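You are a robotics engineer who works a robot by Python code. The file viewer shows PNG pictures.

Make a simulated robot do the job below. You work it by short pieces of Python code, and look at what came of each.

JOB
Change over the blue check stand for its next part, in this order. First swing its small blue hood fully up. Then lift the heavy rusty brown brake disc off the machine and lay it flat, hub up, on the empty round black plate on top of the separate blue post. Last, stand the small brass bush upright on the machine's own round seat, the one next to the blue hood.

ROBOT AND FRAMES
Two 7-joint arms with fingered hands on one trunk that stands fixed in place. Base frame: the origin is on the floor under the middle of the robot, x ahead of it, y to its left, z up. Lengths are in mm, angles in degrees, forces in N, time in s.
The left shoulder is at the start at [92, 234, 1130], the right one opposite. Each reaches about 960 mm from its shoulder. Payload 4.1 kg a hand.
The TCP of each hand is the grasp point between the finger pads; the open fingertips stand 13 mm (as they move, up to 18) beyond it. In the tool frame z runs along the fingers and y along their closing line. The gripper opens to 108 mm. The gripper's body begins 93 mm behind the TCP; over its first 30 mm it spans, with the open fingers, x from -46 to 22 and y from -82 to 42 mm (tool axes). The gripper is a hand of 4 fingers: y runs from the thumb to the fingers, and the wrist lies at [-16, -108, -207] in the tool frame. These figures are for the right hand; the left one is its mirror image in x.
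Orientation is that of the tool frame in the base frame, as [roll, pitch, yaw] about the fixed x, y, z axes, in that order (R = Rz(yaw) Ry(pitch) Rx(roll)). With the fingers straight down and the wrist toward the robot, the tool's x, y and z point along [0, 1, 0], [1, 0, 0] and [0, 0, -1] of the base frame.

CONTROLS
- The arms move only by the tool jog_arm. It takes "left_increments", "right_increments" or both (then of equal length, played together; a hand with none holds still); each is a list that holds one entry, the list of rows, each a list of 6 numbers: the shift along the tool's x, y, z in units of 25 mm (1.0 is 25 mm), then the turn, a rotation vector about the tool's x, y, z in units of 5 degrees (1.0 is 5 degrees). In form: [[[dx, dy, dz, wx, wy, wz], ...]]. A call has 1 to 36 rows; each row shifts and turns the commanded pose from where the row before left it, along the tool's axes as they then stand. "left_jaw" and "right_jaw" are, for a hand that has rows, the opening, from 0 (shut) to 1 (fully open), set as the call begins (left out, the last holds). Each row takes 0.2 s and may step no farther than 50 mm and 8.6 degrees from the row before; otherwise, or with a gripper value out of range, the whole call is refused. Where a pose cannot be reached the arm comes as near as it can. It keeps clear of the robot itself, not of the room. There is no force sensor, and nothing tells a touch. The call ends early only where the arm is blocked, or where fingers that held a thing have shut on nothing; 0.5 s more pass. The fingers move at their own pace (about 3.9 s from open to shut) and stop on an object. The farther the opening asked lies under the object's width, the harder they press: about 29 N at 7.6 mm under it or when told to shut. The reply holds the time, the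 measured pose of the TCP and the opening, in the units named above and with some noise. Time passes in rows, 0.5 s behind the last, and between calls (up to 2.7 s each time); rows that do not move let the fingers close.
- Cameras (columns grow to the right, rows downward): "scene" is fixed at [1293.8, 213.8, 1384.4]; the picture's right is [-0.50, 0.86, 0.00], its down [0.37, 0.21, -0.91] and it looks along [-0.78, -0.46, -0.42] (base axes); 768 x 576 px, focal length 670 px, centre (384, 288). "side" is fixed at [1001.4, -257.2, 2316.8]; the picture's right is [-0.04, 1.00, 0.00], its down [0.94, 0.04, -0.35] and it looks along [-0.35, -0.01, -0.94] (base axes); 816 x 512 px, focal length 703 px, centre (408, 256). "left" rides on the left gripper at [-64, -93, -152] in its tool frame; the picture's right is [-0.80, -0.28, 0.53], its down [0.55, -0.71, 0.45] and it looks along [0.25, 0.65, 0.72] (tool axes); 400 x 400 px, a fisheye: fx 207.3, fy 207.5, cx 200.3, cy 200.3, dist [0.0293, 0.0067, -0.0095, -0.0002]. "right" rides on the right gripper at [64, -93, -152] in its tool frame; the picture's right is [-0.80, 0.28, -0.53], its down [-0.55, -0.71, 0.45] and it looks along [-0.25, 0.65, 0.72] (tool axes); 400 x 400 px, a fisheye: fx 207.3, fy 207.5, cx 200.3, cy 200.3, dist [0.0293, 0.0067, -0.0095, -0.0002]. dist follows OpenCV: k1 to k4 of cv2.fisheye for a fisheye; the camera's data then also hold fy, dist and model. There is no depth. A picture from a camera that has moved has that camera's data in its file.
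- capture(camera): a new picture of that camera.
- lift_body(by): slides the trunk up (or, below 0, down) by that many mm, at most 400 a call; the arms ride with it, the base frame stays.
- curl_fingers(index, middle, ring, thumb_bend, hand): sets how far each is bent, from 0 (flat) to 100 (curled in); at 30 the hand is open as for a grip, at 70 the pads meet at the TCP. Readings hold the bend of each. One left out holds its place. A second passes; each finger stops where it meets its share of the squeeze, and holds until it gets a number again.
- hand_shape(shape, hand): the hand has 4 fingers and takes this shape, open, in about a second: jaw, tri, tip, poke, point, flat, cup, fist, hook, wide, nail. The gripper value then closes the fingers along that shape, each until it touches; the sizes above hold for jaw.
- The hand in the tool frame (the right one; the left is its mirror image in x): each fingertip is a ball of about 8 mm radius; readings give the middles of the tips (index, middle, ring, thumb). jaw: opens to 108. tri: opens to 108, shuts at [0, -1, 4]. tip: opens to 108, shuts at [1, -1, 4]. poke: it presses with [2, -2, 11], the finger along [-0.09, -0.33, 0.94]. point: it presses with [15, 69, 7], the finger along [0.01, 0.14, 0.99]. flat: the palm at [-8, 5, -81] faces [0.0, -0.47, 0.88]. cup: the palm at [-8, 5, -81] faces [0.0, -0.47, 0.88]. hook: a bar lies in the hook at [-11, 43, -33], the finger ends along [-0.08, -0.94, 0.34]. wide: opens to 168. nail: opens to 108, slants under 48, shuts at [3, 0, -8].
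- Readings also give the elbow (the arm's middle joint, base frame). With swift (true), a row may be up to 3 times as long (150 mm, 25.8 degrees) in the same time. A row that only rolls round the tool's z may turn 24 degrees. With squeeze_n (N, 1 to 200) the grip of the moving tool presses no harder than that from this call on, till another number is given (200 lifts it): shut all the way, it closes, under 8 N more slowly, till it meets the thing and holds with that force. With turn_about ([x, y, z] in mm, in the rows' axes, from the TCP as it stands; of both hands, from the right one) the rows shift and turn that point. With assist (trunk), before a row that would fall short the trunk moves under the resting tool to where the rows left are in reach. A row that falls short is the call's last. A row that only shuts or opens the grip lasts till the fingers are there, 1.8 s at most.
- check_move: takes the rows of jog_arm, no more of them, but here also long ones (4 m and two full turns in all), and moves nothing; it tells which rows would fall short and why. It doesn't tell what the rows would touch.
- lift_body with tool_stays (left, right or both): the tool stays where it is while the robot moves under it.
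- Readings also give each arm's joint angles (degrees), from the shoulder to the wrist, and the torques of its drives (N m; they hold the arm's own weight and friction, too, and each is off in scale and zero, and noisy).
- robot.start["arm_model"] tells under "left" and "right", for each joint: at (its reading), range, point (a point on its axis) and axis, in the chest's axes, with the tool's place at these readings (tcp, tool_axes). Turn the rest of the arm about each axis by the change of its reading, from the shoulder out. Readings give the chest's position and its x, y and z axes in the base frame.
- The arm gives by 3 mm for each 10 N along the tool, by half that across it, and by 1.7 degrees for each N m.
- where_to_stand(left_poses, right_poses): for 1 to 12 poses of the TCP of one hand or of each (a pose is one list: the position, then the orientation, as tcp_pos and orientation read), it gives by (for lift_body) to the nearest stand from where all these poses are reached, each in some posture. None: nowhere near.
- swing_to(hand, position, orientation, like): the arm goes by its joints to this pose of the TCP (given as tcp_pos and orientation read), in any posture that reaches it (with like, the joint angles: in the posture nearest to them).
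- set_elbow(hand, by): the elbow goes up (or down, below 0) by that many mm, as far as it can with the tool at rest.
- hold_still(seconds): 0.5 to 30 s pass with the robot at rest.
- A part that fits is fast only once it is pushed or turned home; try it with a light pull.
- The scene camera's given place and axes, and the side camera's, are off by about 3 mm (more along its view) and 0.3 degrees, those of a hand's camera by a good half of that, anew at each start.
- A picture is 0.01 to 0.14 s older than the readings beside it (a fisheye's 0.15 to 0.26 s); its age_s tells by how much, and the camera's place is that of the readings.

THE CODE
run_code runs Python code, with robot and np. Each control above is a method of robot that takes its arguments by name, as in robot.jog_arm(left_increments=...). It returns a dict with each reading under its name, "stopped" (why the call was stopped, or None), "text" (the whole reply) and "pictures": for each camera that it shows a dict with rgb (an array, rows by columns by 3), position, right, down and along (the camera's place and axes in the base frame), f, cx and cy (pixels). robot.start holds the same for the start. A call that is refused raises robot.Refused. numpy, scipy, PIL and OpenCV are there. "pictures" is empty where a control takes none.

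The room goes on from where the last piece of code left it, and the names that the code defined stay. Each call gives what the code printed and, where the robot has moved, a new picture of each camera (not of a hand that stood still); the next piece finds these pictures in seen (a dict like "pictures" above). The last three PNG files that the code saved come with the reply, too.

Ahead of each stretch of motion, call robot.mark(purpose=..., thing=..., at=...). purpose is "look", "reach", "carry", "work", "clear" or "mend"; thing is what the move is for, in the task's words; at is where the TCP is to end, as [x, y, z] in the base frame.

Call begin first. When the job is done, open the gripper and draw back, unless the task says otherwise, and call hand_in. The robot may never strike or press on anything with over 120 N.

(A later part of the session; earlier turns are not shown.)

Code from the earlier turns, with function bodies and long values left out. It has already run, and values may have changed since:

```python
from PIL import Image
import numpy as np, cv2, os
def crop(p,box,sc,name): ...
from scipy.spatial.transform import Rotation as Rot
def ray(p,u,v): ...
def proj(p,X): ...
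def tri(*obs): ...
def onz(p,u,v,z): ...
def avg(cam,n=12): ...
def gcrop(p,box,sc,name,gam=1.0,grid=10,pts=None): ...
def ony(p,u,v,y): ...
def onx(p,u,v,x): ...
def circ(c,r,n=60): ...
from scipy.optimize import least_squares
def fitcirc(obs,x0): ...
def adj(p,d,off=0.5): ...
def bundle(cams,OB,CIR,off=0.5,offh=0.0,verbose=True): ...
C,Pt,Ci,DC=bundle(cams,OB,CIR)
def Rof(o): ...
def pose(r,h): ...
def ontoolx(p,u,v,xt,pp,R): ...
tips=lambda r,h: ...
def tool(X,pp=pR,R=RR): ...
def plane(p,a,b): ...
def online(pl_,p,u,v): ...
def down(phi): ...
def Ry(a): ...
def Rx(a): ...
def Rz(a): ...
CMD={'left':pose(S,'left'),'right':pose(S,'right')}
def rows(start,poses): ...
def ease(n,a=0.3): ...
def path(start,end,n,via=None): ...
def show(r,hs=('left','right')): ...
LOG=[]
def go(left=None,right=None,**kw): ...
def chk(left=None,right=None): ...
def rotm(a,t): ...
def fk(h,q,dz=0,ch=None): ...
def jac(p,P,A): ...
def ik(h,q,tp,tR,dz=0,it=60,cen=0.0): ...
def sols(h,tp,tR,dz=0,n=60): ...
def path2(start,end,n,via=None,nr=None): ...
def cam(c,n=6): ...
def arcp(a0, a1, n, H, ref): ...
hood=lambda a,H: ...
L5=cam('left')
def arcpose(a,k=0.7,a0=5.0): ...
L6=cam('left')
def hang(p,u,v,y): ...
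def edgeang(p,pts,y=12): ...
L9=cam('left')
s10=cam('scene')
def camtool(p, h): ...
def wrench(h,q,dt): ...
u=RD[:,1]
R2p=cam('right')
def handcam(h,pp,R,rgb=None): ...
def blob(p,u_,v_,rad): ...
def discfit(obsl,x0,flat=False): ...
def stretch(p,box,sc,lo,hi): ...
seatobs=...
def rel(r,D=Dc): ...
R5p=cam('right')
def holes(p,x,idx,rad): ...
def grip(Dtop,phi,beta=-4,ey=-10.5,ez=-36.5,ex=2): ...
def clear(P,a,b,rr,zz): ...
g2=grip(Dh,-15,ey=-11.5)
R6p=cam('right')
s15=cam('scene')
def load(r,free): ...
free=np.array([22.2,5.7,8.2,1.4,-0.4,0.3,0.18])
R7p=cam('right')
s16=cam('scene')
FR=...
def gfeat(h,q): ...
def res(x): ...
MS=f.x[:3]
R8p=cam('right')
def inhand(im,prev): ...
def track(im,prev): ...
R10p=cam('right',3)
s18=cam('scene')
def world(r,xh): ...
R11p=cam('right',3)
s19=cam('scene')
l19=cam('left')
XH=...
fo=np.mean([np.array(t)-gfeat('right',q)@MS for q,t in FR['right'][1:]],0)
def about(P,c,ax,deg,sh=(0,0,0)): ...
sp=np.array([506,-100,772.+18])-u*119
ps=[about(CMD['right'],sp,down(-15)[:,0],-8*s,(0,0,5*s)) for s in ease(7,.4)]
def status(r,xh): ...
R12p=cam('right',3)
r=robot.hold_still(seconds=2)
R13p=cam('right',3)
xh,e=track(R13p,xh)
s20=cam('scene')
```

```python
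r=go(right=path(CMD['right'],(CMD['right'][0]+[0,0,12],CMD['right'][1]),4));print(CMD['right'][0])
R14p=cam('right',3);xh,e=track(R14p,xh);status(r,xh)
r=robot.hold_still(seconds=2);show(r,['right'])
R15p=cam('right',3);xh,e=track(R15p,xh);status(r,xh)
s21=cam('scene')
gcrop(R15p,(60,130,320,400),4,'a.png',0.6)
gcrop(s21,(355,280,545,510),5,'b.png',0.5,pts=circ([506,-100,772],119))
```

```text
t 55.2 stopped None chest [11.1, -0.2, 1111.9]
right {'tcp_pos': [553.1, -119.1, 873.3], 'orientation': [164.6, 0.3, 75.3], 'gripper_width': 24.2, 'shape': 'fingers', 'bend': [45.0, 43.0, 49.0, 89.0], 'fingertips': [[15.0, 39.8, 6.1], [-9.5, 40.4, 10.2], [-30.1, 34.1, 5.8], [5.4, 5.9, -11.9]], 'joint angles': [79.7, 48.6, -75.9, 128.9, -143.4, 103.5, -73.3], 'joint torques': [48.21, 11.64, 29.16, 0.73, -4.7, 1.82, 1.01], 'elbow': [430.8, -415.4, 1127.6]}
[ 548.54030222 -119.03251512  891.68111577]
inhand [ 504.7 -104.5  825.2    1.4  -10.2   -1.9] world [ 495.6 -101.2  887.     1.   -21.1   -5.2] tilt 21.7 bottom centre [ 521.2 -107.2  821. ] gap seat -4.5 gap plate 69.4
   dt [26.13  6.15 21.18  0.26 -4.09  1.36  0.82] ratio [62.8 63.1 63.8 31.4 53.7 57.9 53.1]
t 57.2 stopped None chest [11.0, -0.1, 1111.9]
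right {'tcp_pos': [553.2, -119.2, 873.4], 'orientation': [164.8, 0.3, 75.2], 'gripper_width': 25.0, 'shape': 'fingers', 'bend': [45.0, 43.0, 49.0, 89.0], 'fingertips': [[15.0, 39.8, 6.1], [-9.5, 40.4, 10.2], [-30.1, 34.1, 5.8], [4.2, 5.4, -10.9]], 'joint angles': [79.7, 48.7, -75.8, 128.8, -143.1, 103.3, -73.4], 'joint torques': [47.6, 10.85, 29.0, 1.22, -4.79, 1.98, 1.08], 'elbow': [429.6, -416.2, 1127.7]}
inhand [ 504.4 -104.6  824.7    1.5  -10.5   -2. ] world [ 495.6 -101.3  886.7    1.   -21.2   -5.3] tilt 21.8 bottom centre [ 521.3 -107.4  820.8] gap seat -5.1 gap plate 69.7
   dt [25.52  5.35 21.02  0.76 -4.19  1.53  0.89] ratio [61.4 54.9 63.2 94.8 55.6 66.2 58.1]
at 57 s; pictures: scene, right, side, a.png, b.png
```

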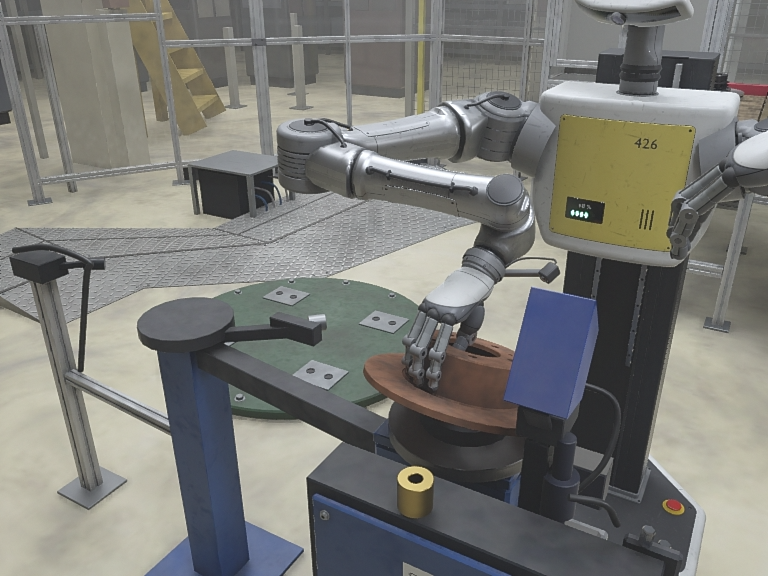

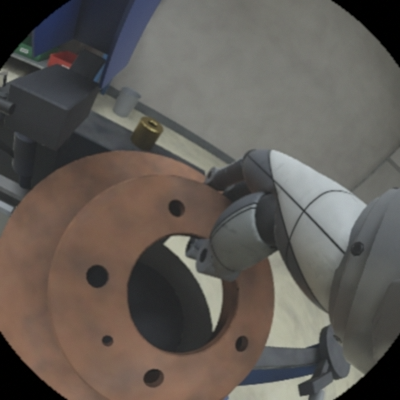

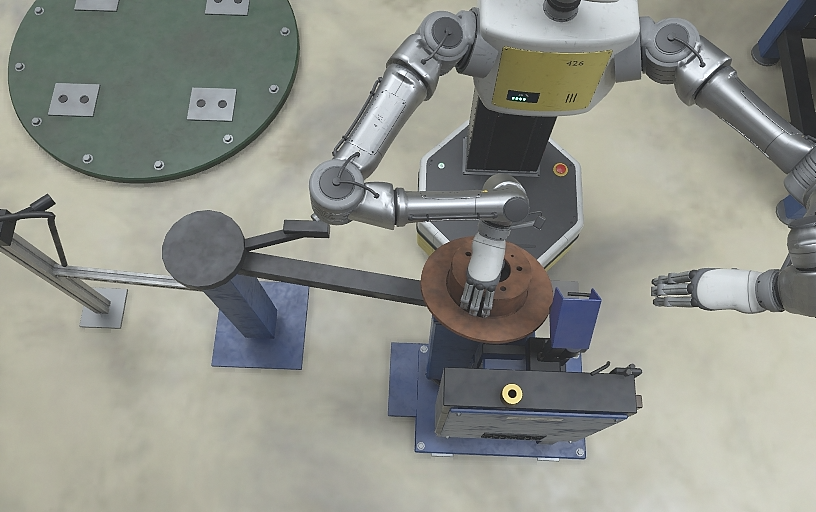

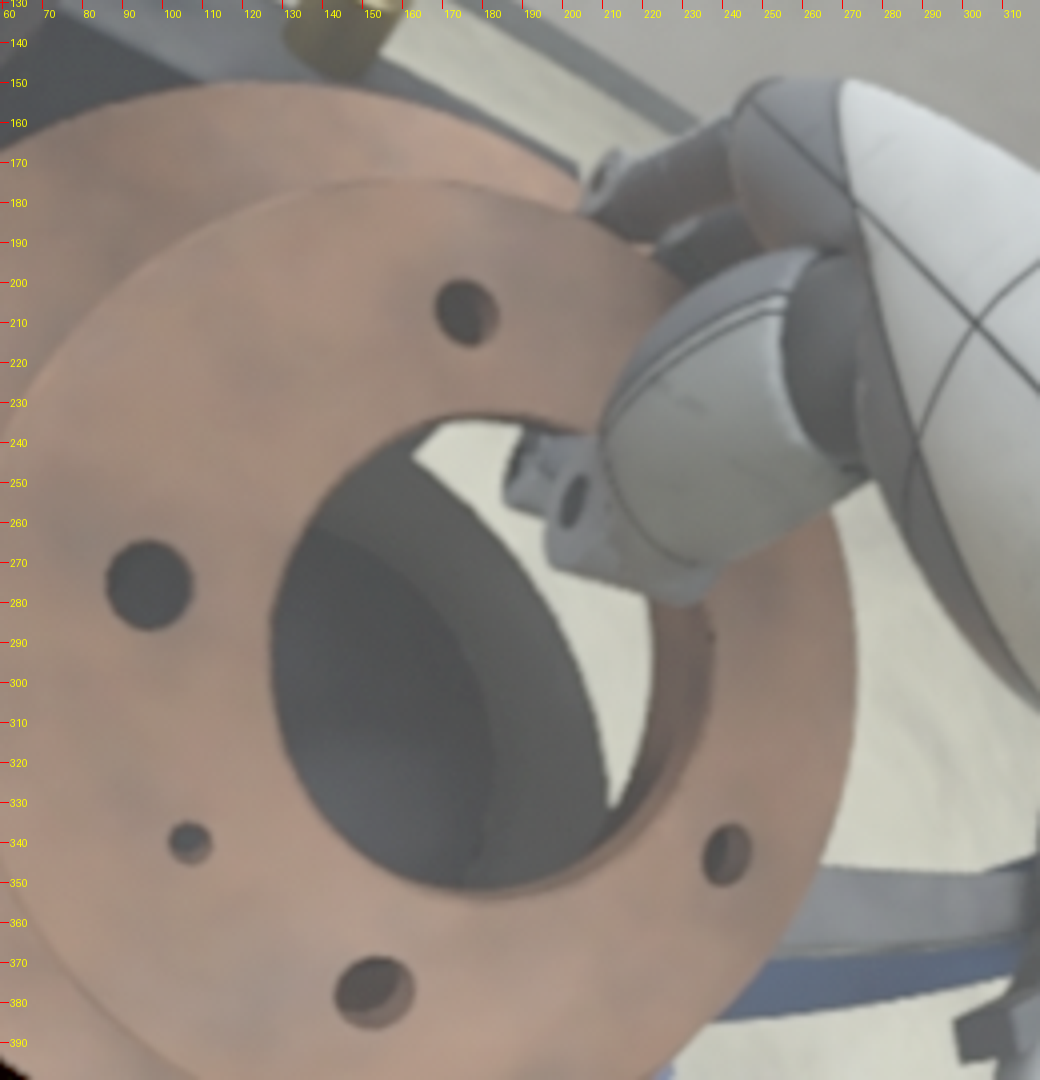

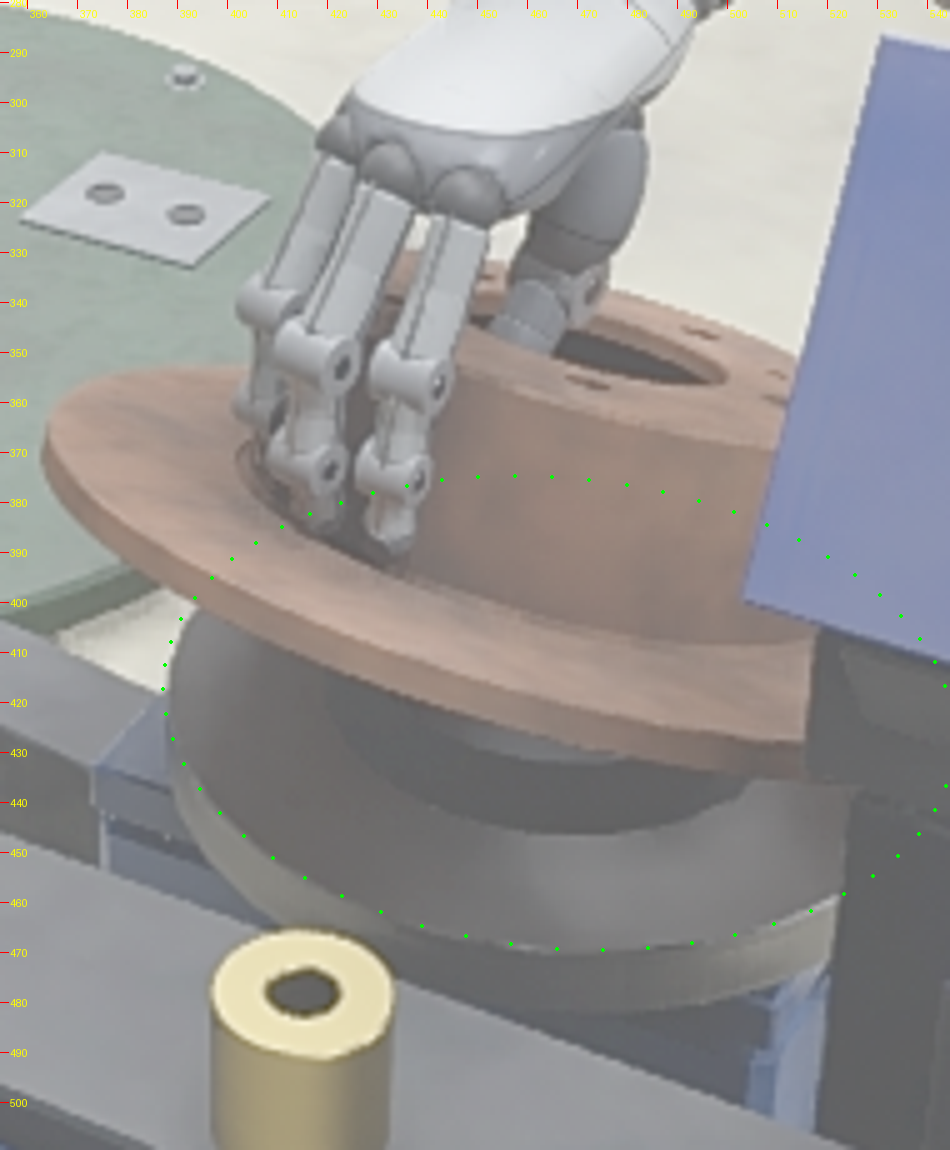

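```python
from PIL import ImageDraw
def tile(ps,box,sc,name,cols=4,gam=0.6):
    w,h=int((box[2]-box[0])*sc),int((box[3]-box[1])*sc);M_=Image.new('RGB',(w*cols,h*(-(-len(ps)//cols))))
    for i,(n,p) in enumerate(ps):
        a=np.clip((p['rgb'].astype(float)-15)/110,0,1)**gam*255
        im=Image.fromarray(a.astype(np.uint8)).crop(box).resize((w,h),Image.BICUBIC);d=ImageDraw.Draw(im);d.text((w-60,h-15),n,fill=(255,0,0))
        for uu in range(-(-box[0]//10)*10,box[2],10):x=(uu-box[0]+.5)*sc;d.line([(x,0),(x,6)],fill=(255,0,0));d.text((x+2,4),str(uu),fill=(255,255,0))
        for vv in range(-(-box[1]//10)*10,box[3],10):y=(vv-box[1]+.5)*sc;d.line([(0,y),(6,y)],fill=(255,0,0));d.text((8,y-5),str(vv),fill=(255,255,0))
        M_.paste(im,(w*(i%cols),h*(i//cols)))
    M_.save(name)
tile([('85',R2p),('79',R5p),('closed',R6p),('s1',R7p),('s2',R8p),('s3',R10p),('s4',R11p),('s5',R13p),('s6',R15p)],(175,215,225,265),8,'a.png',3)
M_=Image.new('RGB',(1260,840))
for i,(p,v0) in enumerate([(s15,350),(s16,350),(s18,335),(s19,328),(s20,310),(s21,303)]):
    a=(255*(p['rgb']/255.)**.6).astype(np.uint8);u0=430 if i<4 else 440
    M_.paste(Image.fromarray(a).crop((u0-5,v0-12,u0+55,v0+48)).resize((420,420),Image.BICUBIC),(420*(i%3),420*(i//3)))
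M_.save('b.png')
XH+=[np.array([506.,-103.8,829.8,.8,-7.5,-1]),xh]
for x in XH:
    Rd=g2[1].T@Rot.from_euler('zyx',x[3:],degrees=True).as_matrix();c=g2[1].T@(x[:3]-g2[0])
    E=circ([0,0,-6.5],41.5,360)@Rd.T+c;i=np.argmax(E[:,1]+0.0*E[:,0]);j=np.argmin(abs(E[:,0]-1)+1000*(E[:,1]<c[1]))
    print(c.round(1),E[j].round(1),np.degrees(np.arcsin(Rd[:2,2])).round(1))
```

```text
[  6.4 -50.2 -50. ] [  0.7 -10.  -39.1] [-0.7  6.1]
[  5.8 -51.  -45.7] [  1.3 -10.3 -36.3] [-0.5  3.9]
[  5.1 -51.2 -41.6] [  0.9 -10.1 -33.8] [-0.5  1.8]
[  4.4 -51.8 -36.8] [  1.3 -10.3 -31.2] [-0.6 -1.3]
[  3.7 -53.  -33.7] [  0.8 -11.3 -29.7] [-1.  -3.5]
[  2.5 -54.7 -28.7] [  0.9 -12.7 -27. ] [-0.8 -6.7]
at 57 s; pictures: a.png, b.png
```

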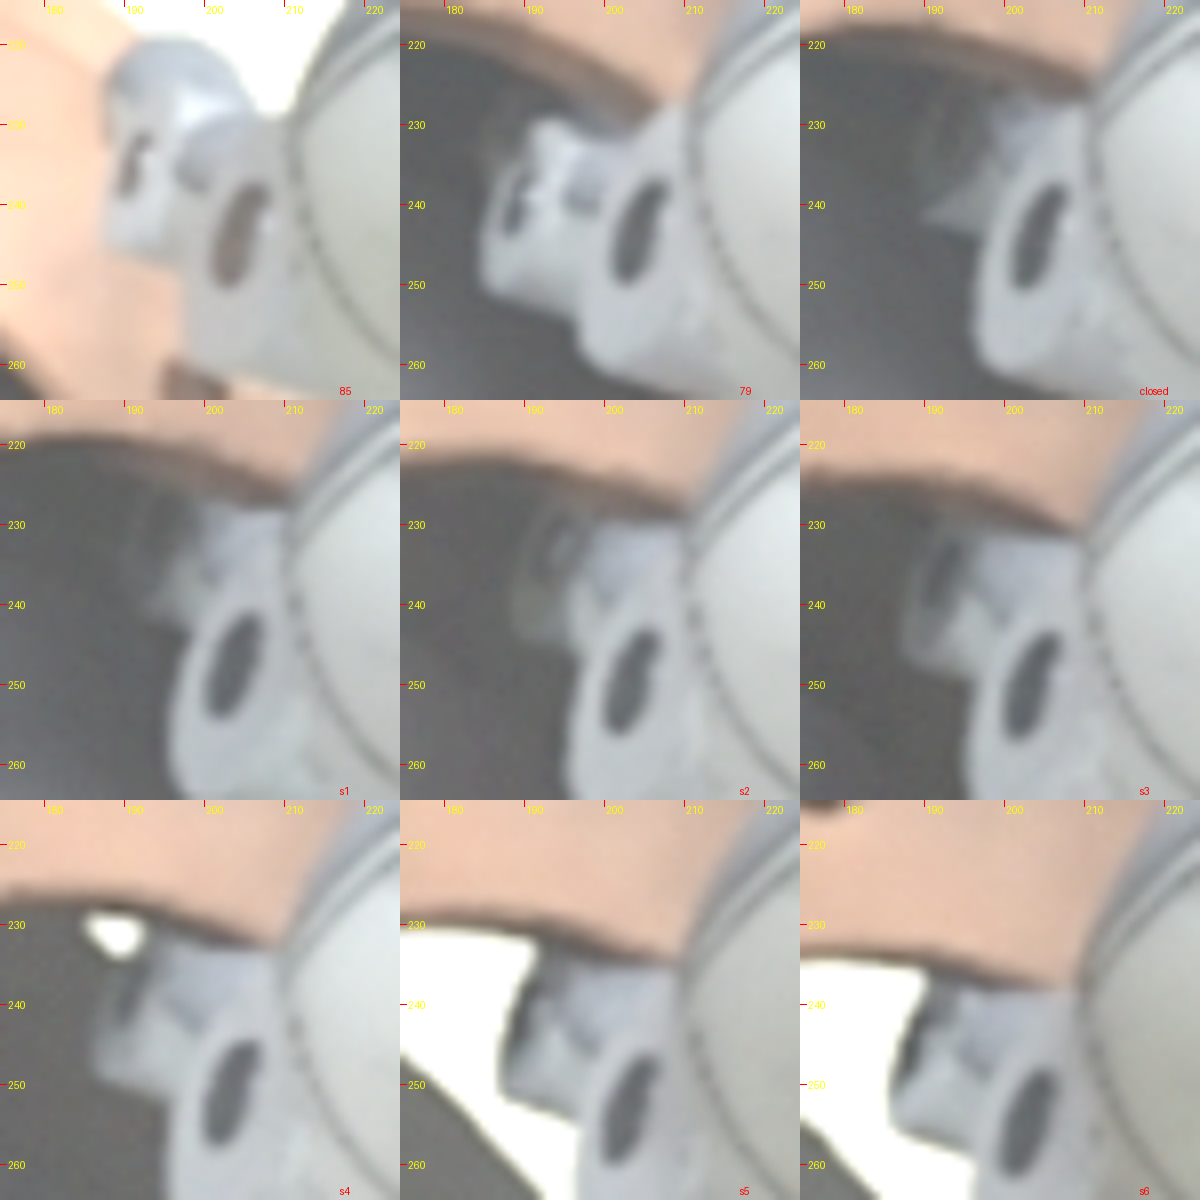

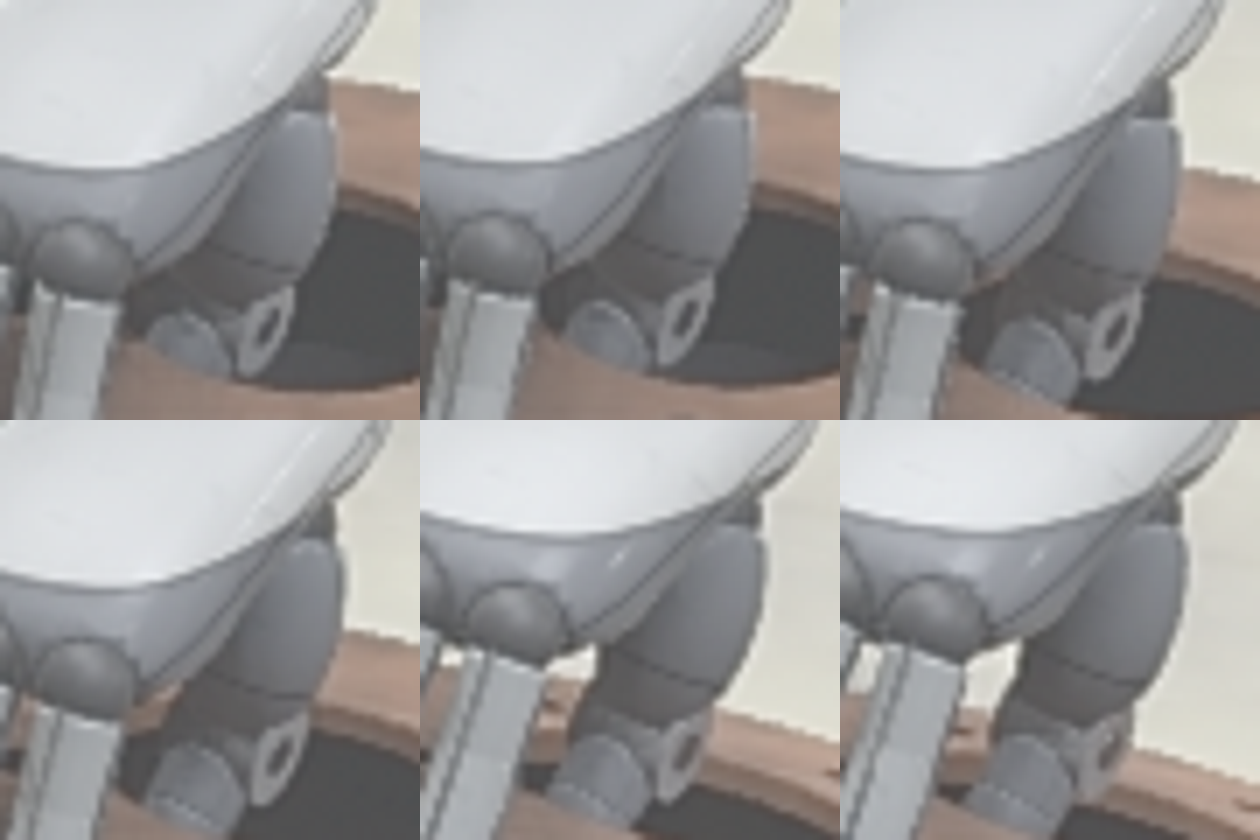

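```python
TD=[('30',(201.8,268.5),(178.3,294.5),(-6.8,-61.2,2.2)),('45',(202.3,275.3),(180.5,286),(-4.9,-40.6,3.2)),
('85',(204.5,243.8),(191,235.3),(6.6,18.6,-10.5)),('79',(204.3,243.5),(189.2,240),(3.6,6.9,-4.6)),
('cl98',(204.3,244),(193.5,231),(8,19.5,-21.2)),('s1 95',(203.6,247.6),(195,231),(7.5,18.2,-22.4)),('s2 95',(203.4,249.8),(193.5,234),(7.6,15.6,-20.1)),
('s3 93',(203.3,250.3),(192,236.5),(6.1,14.2,-17.2)),('s4 92',(203.2,251.2),(190.5,238.3),(5.6,11.1,-14.8)),('s5 90',(203,253.2),(190,241),(6.3,9.4,-14.8)),('s6 89',(202.8,254.8),(188.8,245),(4.6,5.5,-11.2))]
tc=handcam('right',np.zeros(3),np.eye(3))
def thumb(x,a):
    B=x[:3];Rp=Rz(x[3])@Ry(x[4]);Ls=x[5:8];P=[B]
    for l,t in zip(Ls,np.radians(a)):P.append(P[-1]+Rp@[0,l*np.sin(t),l*np.cos(t)])
    return np.array(P),Rp[:,0]
xp=np.array([-2,-35,-105,-9,0,54,35,24,13,10.]);sg=np.array([4,4,4,5,5,4,3,3,2,2.])
def res(x):
    o=list((x[:10]-xp)/sg)
    for i,(n,m,ip,t) in enumerate(TD):
        P,ax=thumb(x,x[10+3*i:13+3*i]);M=P[1]+ax*x[8];I=P[2]+ax*x[9]
        o+=list((proj(tc,M)[0]-m)/.4)+list((proj(tc,I)[0]-ip)/.7)+list((P[3]-t)/.6)
        if n=='30':o+=list((M-[10.4,-45.1,-54.4])/2)+list((I-[3.8,-55.5,-19.1])/2)
        if n=='85':o+=list((M-[13.9,-28,-49.5])/2.5)
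    return o
f=least_squares(res,np.r_[xp,np.tile([0,20,40],len(TD))]);TX=f.x;print(f.cost,TX[:10].round(1))
for i,(n,*_) in enumerate(TD):
    a=TX[10+3*i:13+3*i];P,_=thumb(TX,a);print(n,a.round(1),'joints',np.diff(np.r_[0,a]).round(1),'MCP',P[1,1:].round(1),'IP',P[2,1:].round(1))
```

```text
36.06600716592901 [   6.6  -27.8 -104.2   -9.1   -4.5   53.5   35.2   24.4   11.7   10. ]
30 [-17.6 -19.3 -17.9] joints [-17.6  -1.7   1.4] MCP [-43.2 -53.4] IP [-54.3 -20.2]
45 [-22.7  -1.4  16.9] joints [-22.7  21.4  18.3] MCP [-47.6 -55. ] IP [-48.  -19.9]
85 [ 1.1 33.7 66.1] joints [ 1.1 32.5 32.4] MCP [-26.1 -50.9] IP [ -6.5 -21.7]
79 [ 0.9 24.5 51.9] joints [ 0.9 23.6 27.4] MCP [-26.3 -50.9] IP [-11.5 -18.9]
cl98 [ 0.6 38.4 85. ] joints [ 0.6 37.8 46.5] MCP [-26.6 -50.9] IP [ -4.6 -23.4]
s1 95 [-2.1 42.4 83.8] joints [-2.1 44.5 41.5] MCP [-29.2 -50.9] IP [ -5.4 -25. ]
s2 95 [-3.7 40.2 80.4] joints [-3.7 43.9 40.1] MCP [-30.6 -51. ] IP [ -7.8 -24.2]
s3 93 [-4.  37.3 76. ] joints [-4.  41.3 38.7] MCP [-30.9 -51. ] IP [ -9.5 -23.1]
s4 92 [-4.8 34.7 71.8] joints [-4.8 39.5 37. ] MCP [-31.5 -51.1] IP [-11.4 -22.2]
s5 90 [-6.2 33.5 73. ] joints [-6.2 39.7 39.5] MCP [-32.9 -51.2] IP [-13.3 -21.9]
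s6 89 [-7.4 29.7 66.3] joints [-7.4 37.2 36.5] MCP [-34.  -51.3] IP [-16.4 -20.9]
at 57 s; pictures: none, as the robot has not moved
```

```python
for z in(772,):print([np.hypot(*(onz(s21,*q,z)[:2]-[506,-100])).round(1) for q in[(470,446.5),(440,439.5),(495,442)]])
for z in(786,790,794):print(z,[np.hypot(*(onz(s21,*q,z)[:2]-[506,-100])).round(1) for q in[(467,432),(450,429)]],[np.hypot(*(onz(p,a,b,z)[:2]-[506,-100])).round(1) for p,a,b in seatobs])
def discpts(xw,rs=((87,0),(41.5,0),(147,-61),(147,-71))):
    Rd=Rot.from_euler('zyx',xw[3:],degrees=True).as_matrix()
    return np.concatenate([circ([0,0,z],rr) for rr,z in rs])@Rd.T+xw[:3]
xw=world(r,xh)
l21=cam('left');d21=cam('side')
gcrop(s21,(355,300,545,490),6,'a.png',0.5,pts=np.r_[discpts(xw),circ([506,-100,791],68)])
gcrop(d21,(410,220,570,360),7,'b.png',0.6,pts=discpts(xw))
gcrop(l21,(195,130,305,240),9,'c.png',0.6,pts=discpts(xw))
```

```text
[np.float64(70.1), np.float64(68.8), np.float64(70.1)]
786 [np.float64(55.2), np.float64(55.6)] [np.float64(61.4), np.float64(62.2), np.float64(61.0), np.float64(65.0), np.float64(67.5), np.float64(67.1), np.float64(65.5), np.float64(62.2), np.float64(61.9), np.float64(62.5), np.float64(63.0), np.float64(64.6), np.float64(67.0)]
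790 [np.float64(60.5), np.float64(60.5)] [np.float64(55.8), np.float64(56.1), np.float64(55.0), np.float64(59.6), np.float64(62.2), np.float64(62.5), np.float64(61.9), np.float64(58.2), np.float64(58.6), np.float64(59.5), np.float64(60.9), np.float64(62.0), np.float64(63.8)]
794 [np.float64(65.8), np.float64(65.5)] [np.float64(50.3), np.float64(50.1), np.float64(49.0), np.float64(54.2), np.float64(56.9), np.float64(58.0), np.float64(58.4), np.float64(54.2), np.float64(55.2), np.float64(56.5), np.float64(59.0), np.float64(59.3), np.float64(60.7)]
at 57 s; pictures: a.png, b.png, c.png
```

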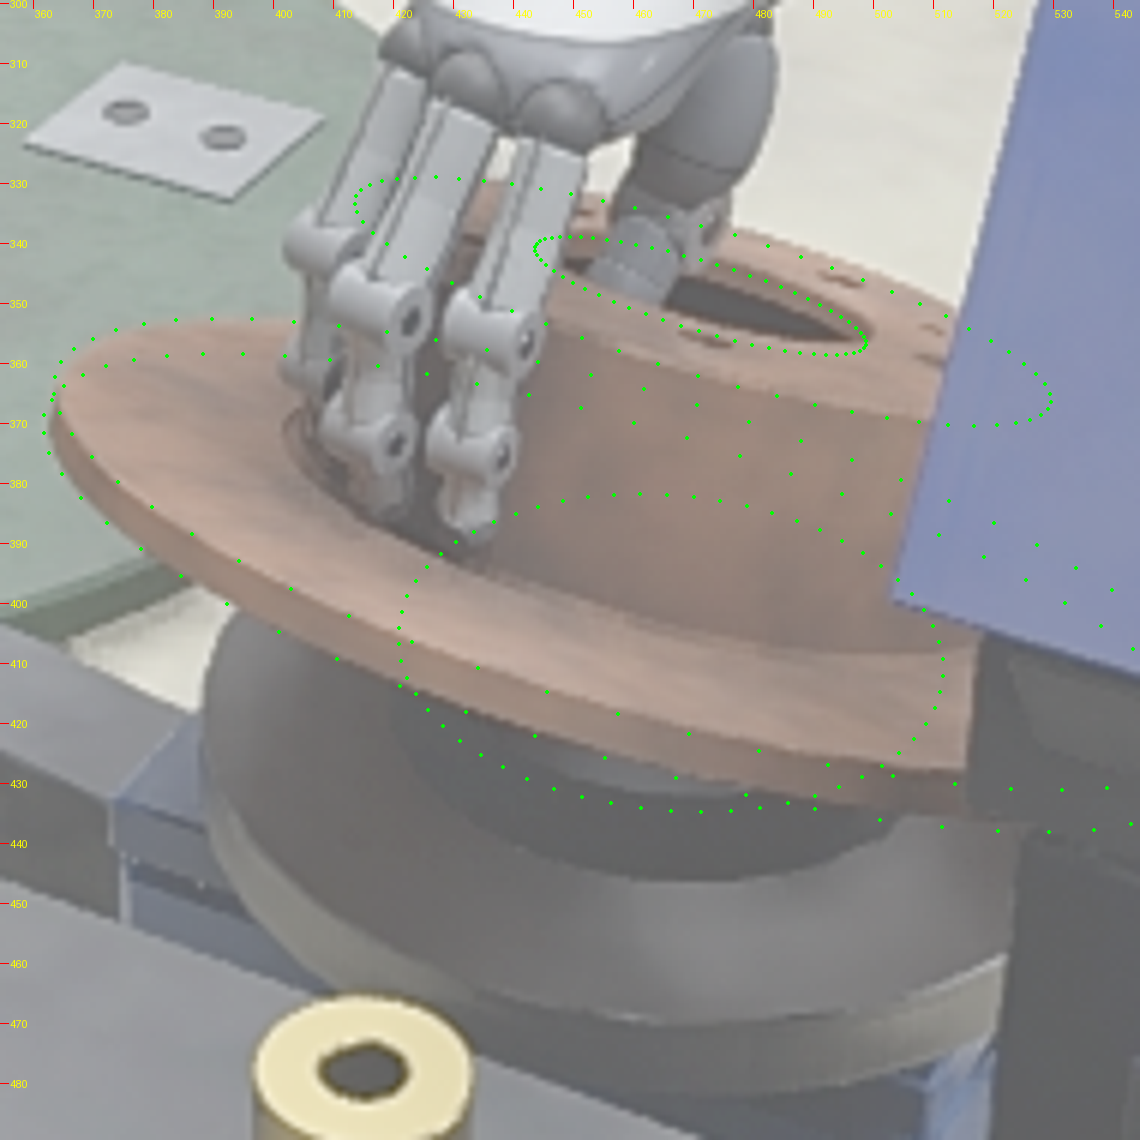

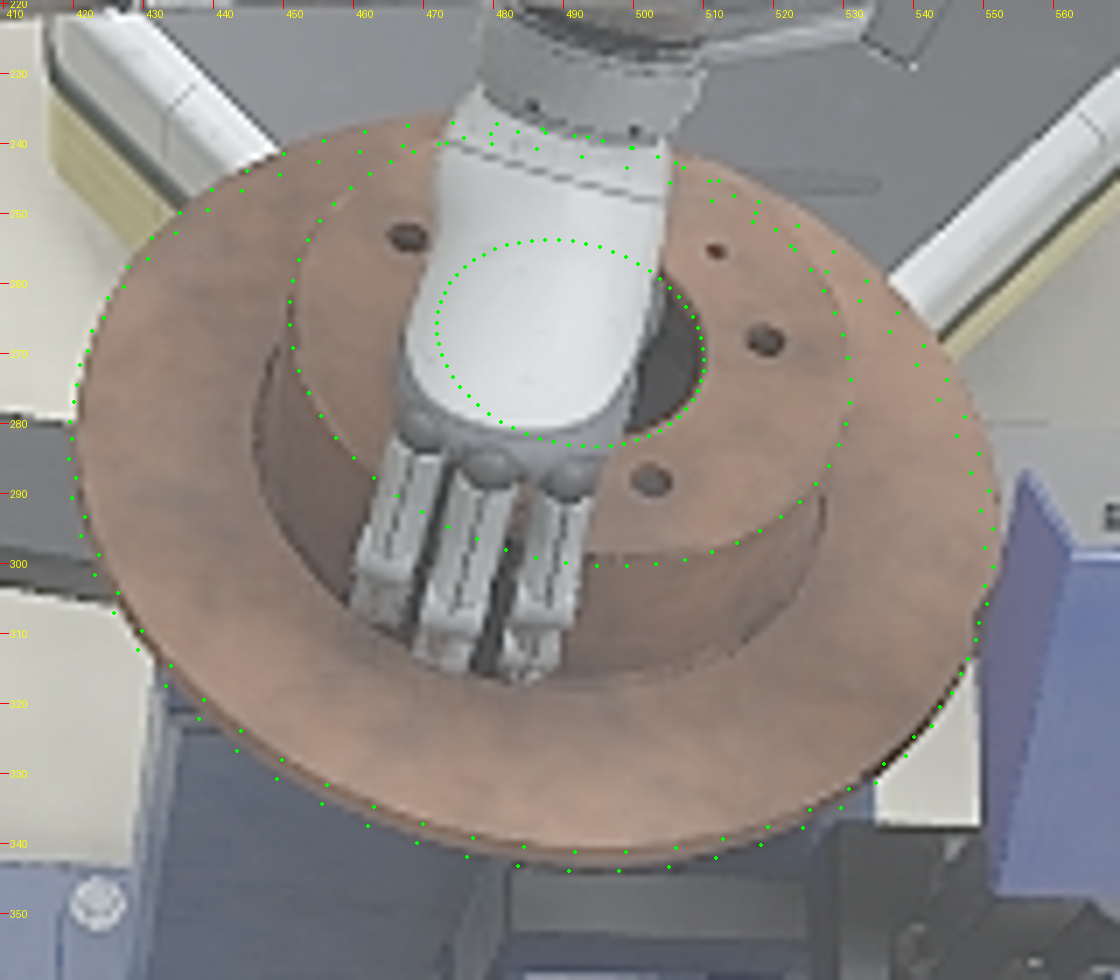

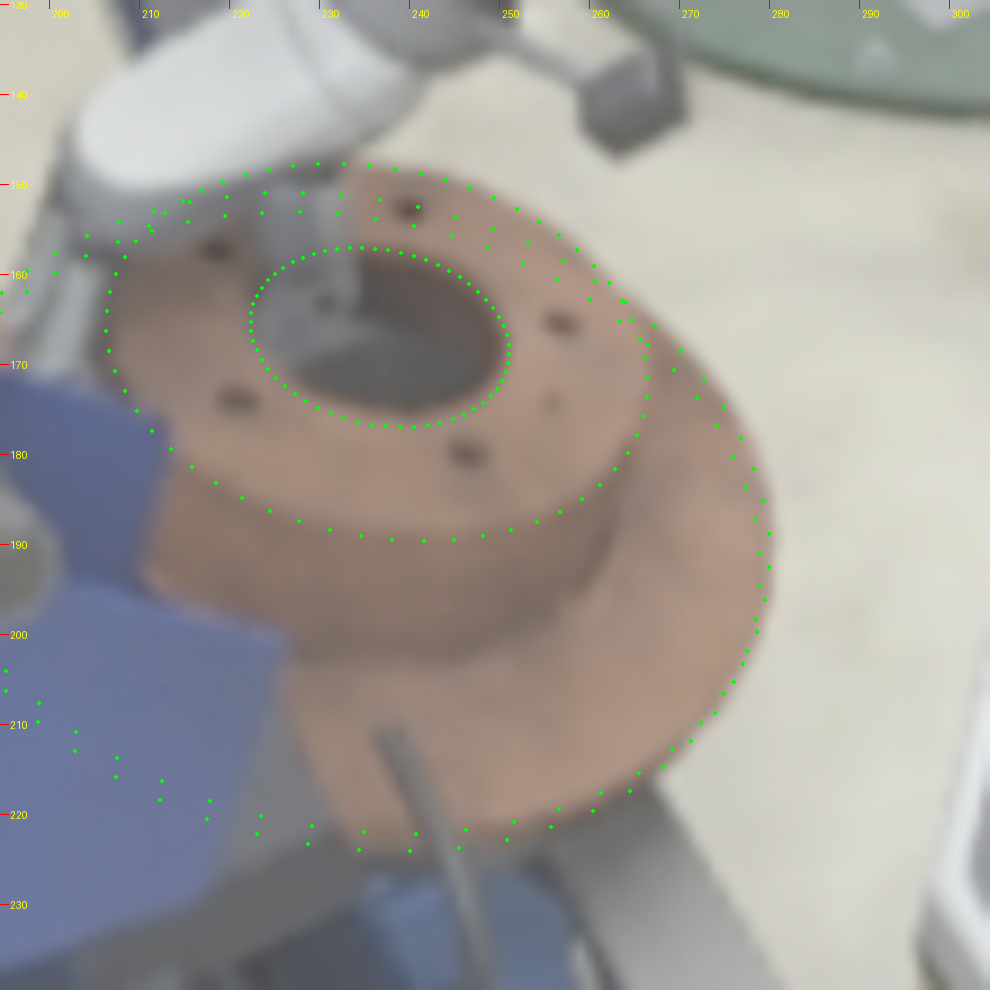

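```python
sp=np.array([506,-100,772.+18])-u*120
ps=[about(CMD['right'],sp,down(-15)[:,0],-4*s,(0,0,10*s)) for s in ease(6,.4)]
r=go(right=ps);print(CMD['right'][0])
def edge(x):
    Rd=g2[1].T@Rot.from_euler('zyx',x[3:],degrees=True).as_matrix();c=g2[1].T@(x[:3]-g2[0])
    E=circ([0,0,-6.5],41.5,360)@Rd.T+c;j=np.argmin(abs(E[:,0]-1)+1000*(E[:,1]<c[1]))
    return E[j].round(1),np.degrees(np.arcsin(Rd[:2,2])).round(1)
R16p=cam('right',3);xh,e=track(R16p,xh);status(r,xh);print(edge(xh),e)
r=robot.hold_still(seconds=1.5);show(r,['right'])
R17p=cam('right',4);xh,e=track(R17p,xh);status(r,xh);print(edge(xh),e)
s22=cam('scene')
tile([('s6',R15p),('s7',R16p),('s7b',R17p)],(175,220,225,270),8,'a.png',3)
gcrop(s22,(355,280,545,510),5,'b.png',0.5)
```

```text
t 58.4 stopped stopped in row 5 (right hand): the arm was blocked; the commanded pose is now the measured one chest [9.7, -1.1, 1114.5]
right {'tcp_pos': [550.5, -118.9, 869.2], 'orientation': [159.4, -0.1, 75.5], 'gripper_width': 21.6, 'shape': 'fingers', 'bend': [47.0, 46.0, 51.0, 90.0], 'fingertips': [[15.3, 36.1, 6.4], [-9.2, 36.5, 9.9], [-30.0, 31.8, 5.8], [5.2, 6.6, -14.2]], 'joint angles': [80.0, 46.6, -79.8, 131.2, -149.7, 106.9, -69.6], 'joint torques': [46.81, 11.85, 26.96, 1.31, -5.66, 2.84, 1.02], 'elbow': [434.9, -408.8, 1124.4]}
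time_s: 58.4
left_tcp_pos: [609.8, 221.9, 1147.8]
left_orientation: [-179.9, 12.2, -0.1]
left_gripper_width: 103.0
left_shape: jaw
left_bend: [30.0, 30.0, 30.0, 32.0]
left_fingertips: [[-8.5, 61.5, 3.3], [9.8, 61.8, 4.0], [27.1, 62.7, -0.6], [7.2, -61.0, 1.9]]
left_joint angles: [81.1, 58.2, -34.5, 83.7, 125.3, -103.3, -26.9]
left_joint torques: [17.15, 7.93, 6.78, 0.74, 0.14, 0.68, -0.18]
left_elbow: [391.7, 466.1, 1182.7]
right_tcp_pos: [550.5, -118.9, 869.2]
right_orientation: [159.4, -0.1, 75.5]
right_gripper_width: 21.6
right_shape: fingers
right_bend: [47.0, 46.0, 51.0, 90.0]
right_fingertips: [[15.3, 36.1, 6.4], [-9.2, 36.5, 9.9], [-30.0, 31.8, 5.8], [5.2, 6.6, -14.2]]
right_joint angles: [80.0, 46.6, -79.8, 131.2, -149.7, 106.9, -69.6]
right_joint torques: [46.81, 11.85, 26.96, 1.31, -5.66, 2.84, 1.02]
right_elbow: [434.9, -408.8, 1124.4]
right joints allow a turn about the tool's z of: [270.0, -80.0]
trunk travel left (down, up): [-621.0, 319.0]
chest position: [9.7, -1.1, 1114.5]
chest axes: [[1.0, 0.0, -0.0097], [0.0, 1.0, 0.0004], [0.0097, -0.0004, 1.0]]
stopped in row 5 (right hand): the arm was blocked; the commanded pose is now the measured one
[ 541.29844281 -117.09206474  913.01416902]
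inhand [ 506.2 -104.9  830.5    1.7   -3.8   -0.1] world [ 491.9 -101.   882.9    1.6  -19.9   -4.3] tilt 20.3 bottom centre [ 516.1 -106.   816.3] gap seat -3.7 gap plate 62.4
   dt [24.77  6.46 19.22  0.61 -4.97  2.29  0.82] ratio [60.1 66.8 59.7 37.3 56.6 64.4 48.5]
(array([  1.1, -11. , -27.6]), array([-0.9,  0.3])) 0.41
t 59.9 stopped None chest [10.0, 0.8, 1113.9]
right {'tcp_pos': [552.6, -118.8, 870.9], 'orientation': [159.4, 0.0, 75.5], 'gripper_width': 21.7, 'shape': 'fingers', 'bend': [47.0, 46.0, 51.0, 90.0], 'fingertips': [[15.6, 36.3, 5.6], [-9.2, 36.5, 9.9], [-30.0, 31.8, 5.8], [5.2, 6.6, -14.2]], 'joint angles': [80.0, 46.8, -79.7, 131.0, -149.6, 106.6, -69.8], 'joint torques': [47.53, 11.85, 27.63, 1.19, -5.7, 2.71, 0.95], 'elbow': [434.5, -404.6, 1126.6]}
inhand [ 505.8 -105.1  830.     2.1   -3.7   -0.6] world [ 493.8 -101.1  884.     1.8  -19.8   -4.9] tilt 20.4 bottom centre [ 517.9 -106.8  817.4] gap seat -3.4 gap plate 69.6
   dt [25.48  6.45 19.87  0.5  -5.01  2.16  0.75] ratio [61.7 66.3 61.6 32.  57.3 61.2 46.2]
(array([  1.1, -11.4, -27.2]), array([-0.4,  0.3])) 0.45
at 60 s; pictures: scene, right, side, a.png, b.png
```

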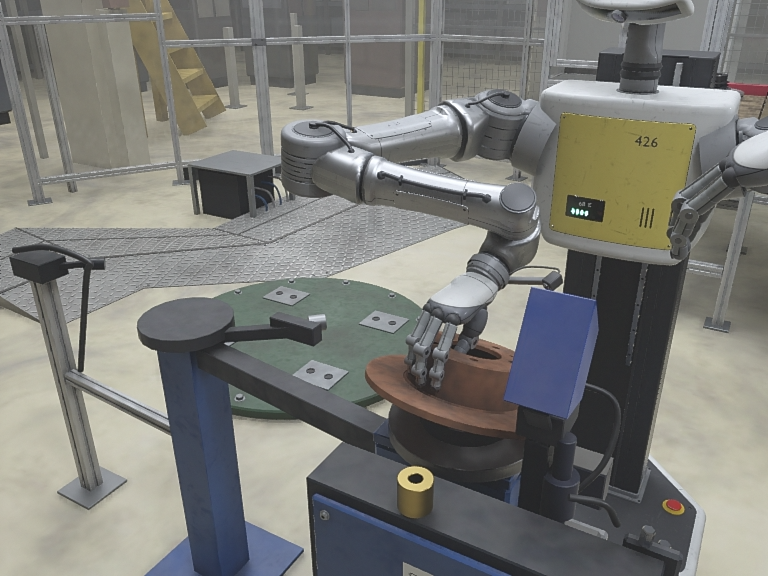

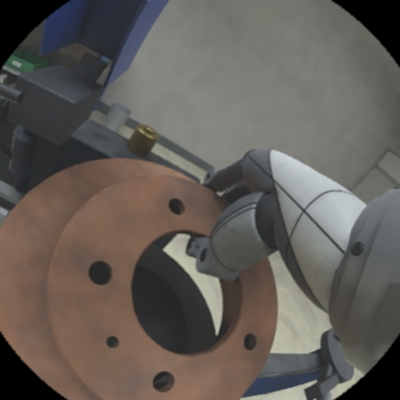

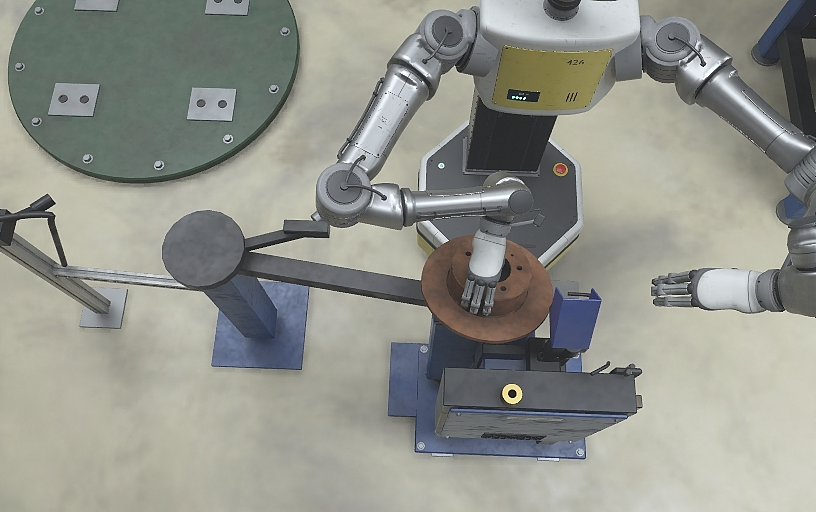

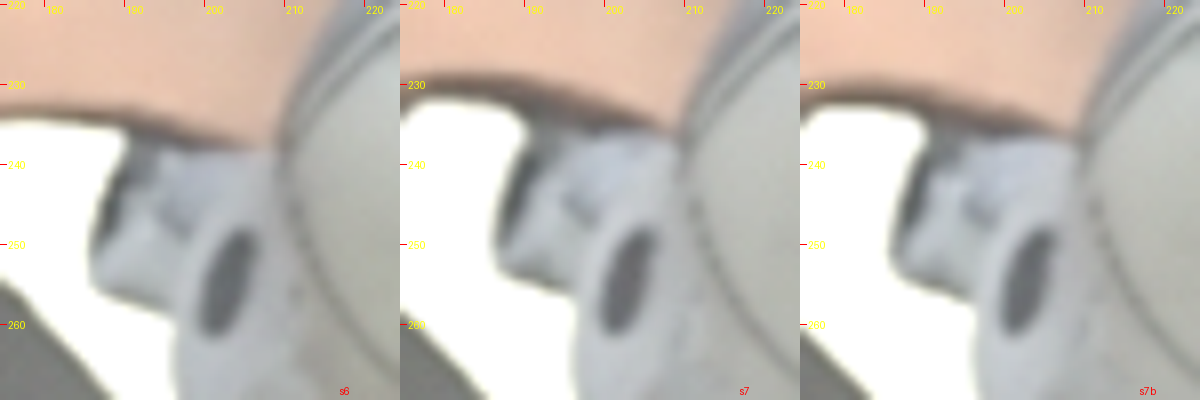

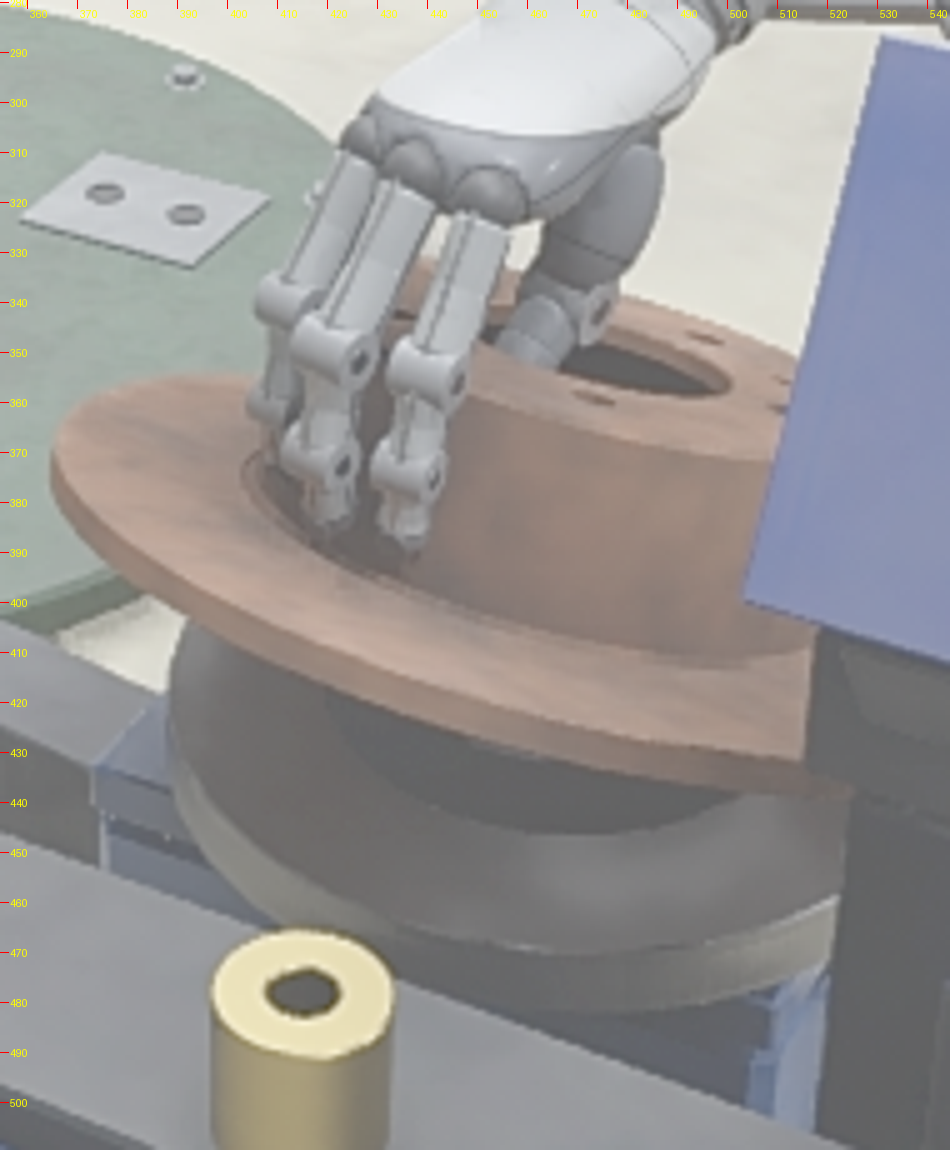

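```python
print('grey box',tri((C['sc'],613,457),(C['sd'],578,281),(L5,399,219),(L6,331,284)),tri((C['sc'],606,474),(L5,373,243)))
print('cyl',tri((C['sc'],316,318),(C['R'],124,351)),tri((C['sc'],325,321),(C['R'],118.5,352)))
gcrop(d21,(270,195,360,255),12,'a.png',0.6)
gcrop(d21,(400,0,720,260),3.6,'b.png',0.7,grid=20)
gcrop(L9,(140,95,330,400),3.6,'c.png',0.55)
def lpose(F,psi,gam=20):
    z=np.array([np.cos(np.radians(psi)),np.sin(np.radians(psi)),0]);y=np.array([0,0,-1.]);R=np.c_[np.cross(y,z),y,z]@Rx(gam)
    return np.array(F,float)-R@[10,62,4.],R
def p6(P):return [float(v) for v in np.r_[P[0],Rot.from_matrix(P[1]).as_euler('xyz',degrees=True)]]
print(lpose([365,-465,753],-90))
for y in(-400,-465,-500,-540,-580):
    for psi in(-80,-95,-110):
        print(y,psi,robot.where_to_stand(left_poses=[p6(lpose([365,y,753],psi))])['text'],end=' | ')
    print()
```

```text
grey box (array([489. , 115.3, 770.9]), [0.9, 12.0, 18.3, 29.4]) (array([514.1, 114.1, 759.1]), [0.0, 0.0])
cyl (array([ 329.9, -501.2,  757.7]), [0.6, 0.6]) (array([ 319.5, -488.9,  749.5]), [1.1, 1.1])
(array([ 375.        , -440.03598063,  809.89286192]), array([[-1.        ,  0.        ,  0.        ],
       [-0.        , -0.34202014, -0.93969262],
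       [ 0.        , -0.93969262,  0.34202014]]))
-400 -80 by: 0.0 | -400 -95 by: 0.0 | -400 -110 by: 0.0 | 
-465 -80 by: 0.0 | -465 -95 by: -100.0 | -465 -110 by: -100.0 | 
-500 -80 by: -100.0 | -500 -95 by: -100.0 | -500 -110 by: -100.0 | 
-540 -80 by: None | -540 -95 by: -100.0 | -540 -110 by: None | 
-580 -80 by: None | -580 -95 by: None | -580 -110 by: None |
at 60 s; pictures: scene, side, a.png, b.png, c.png
```

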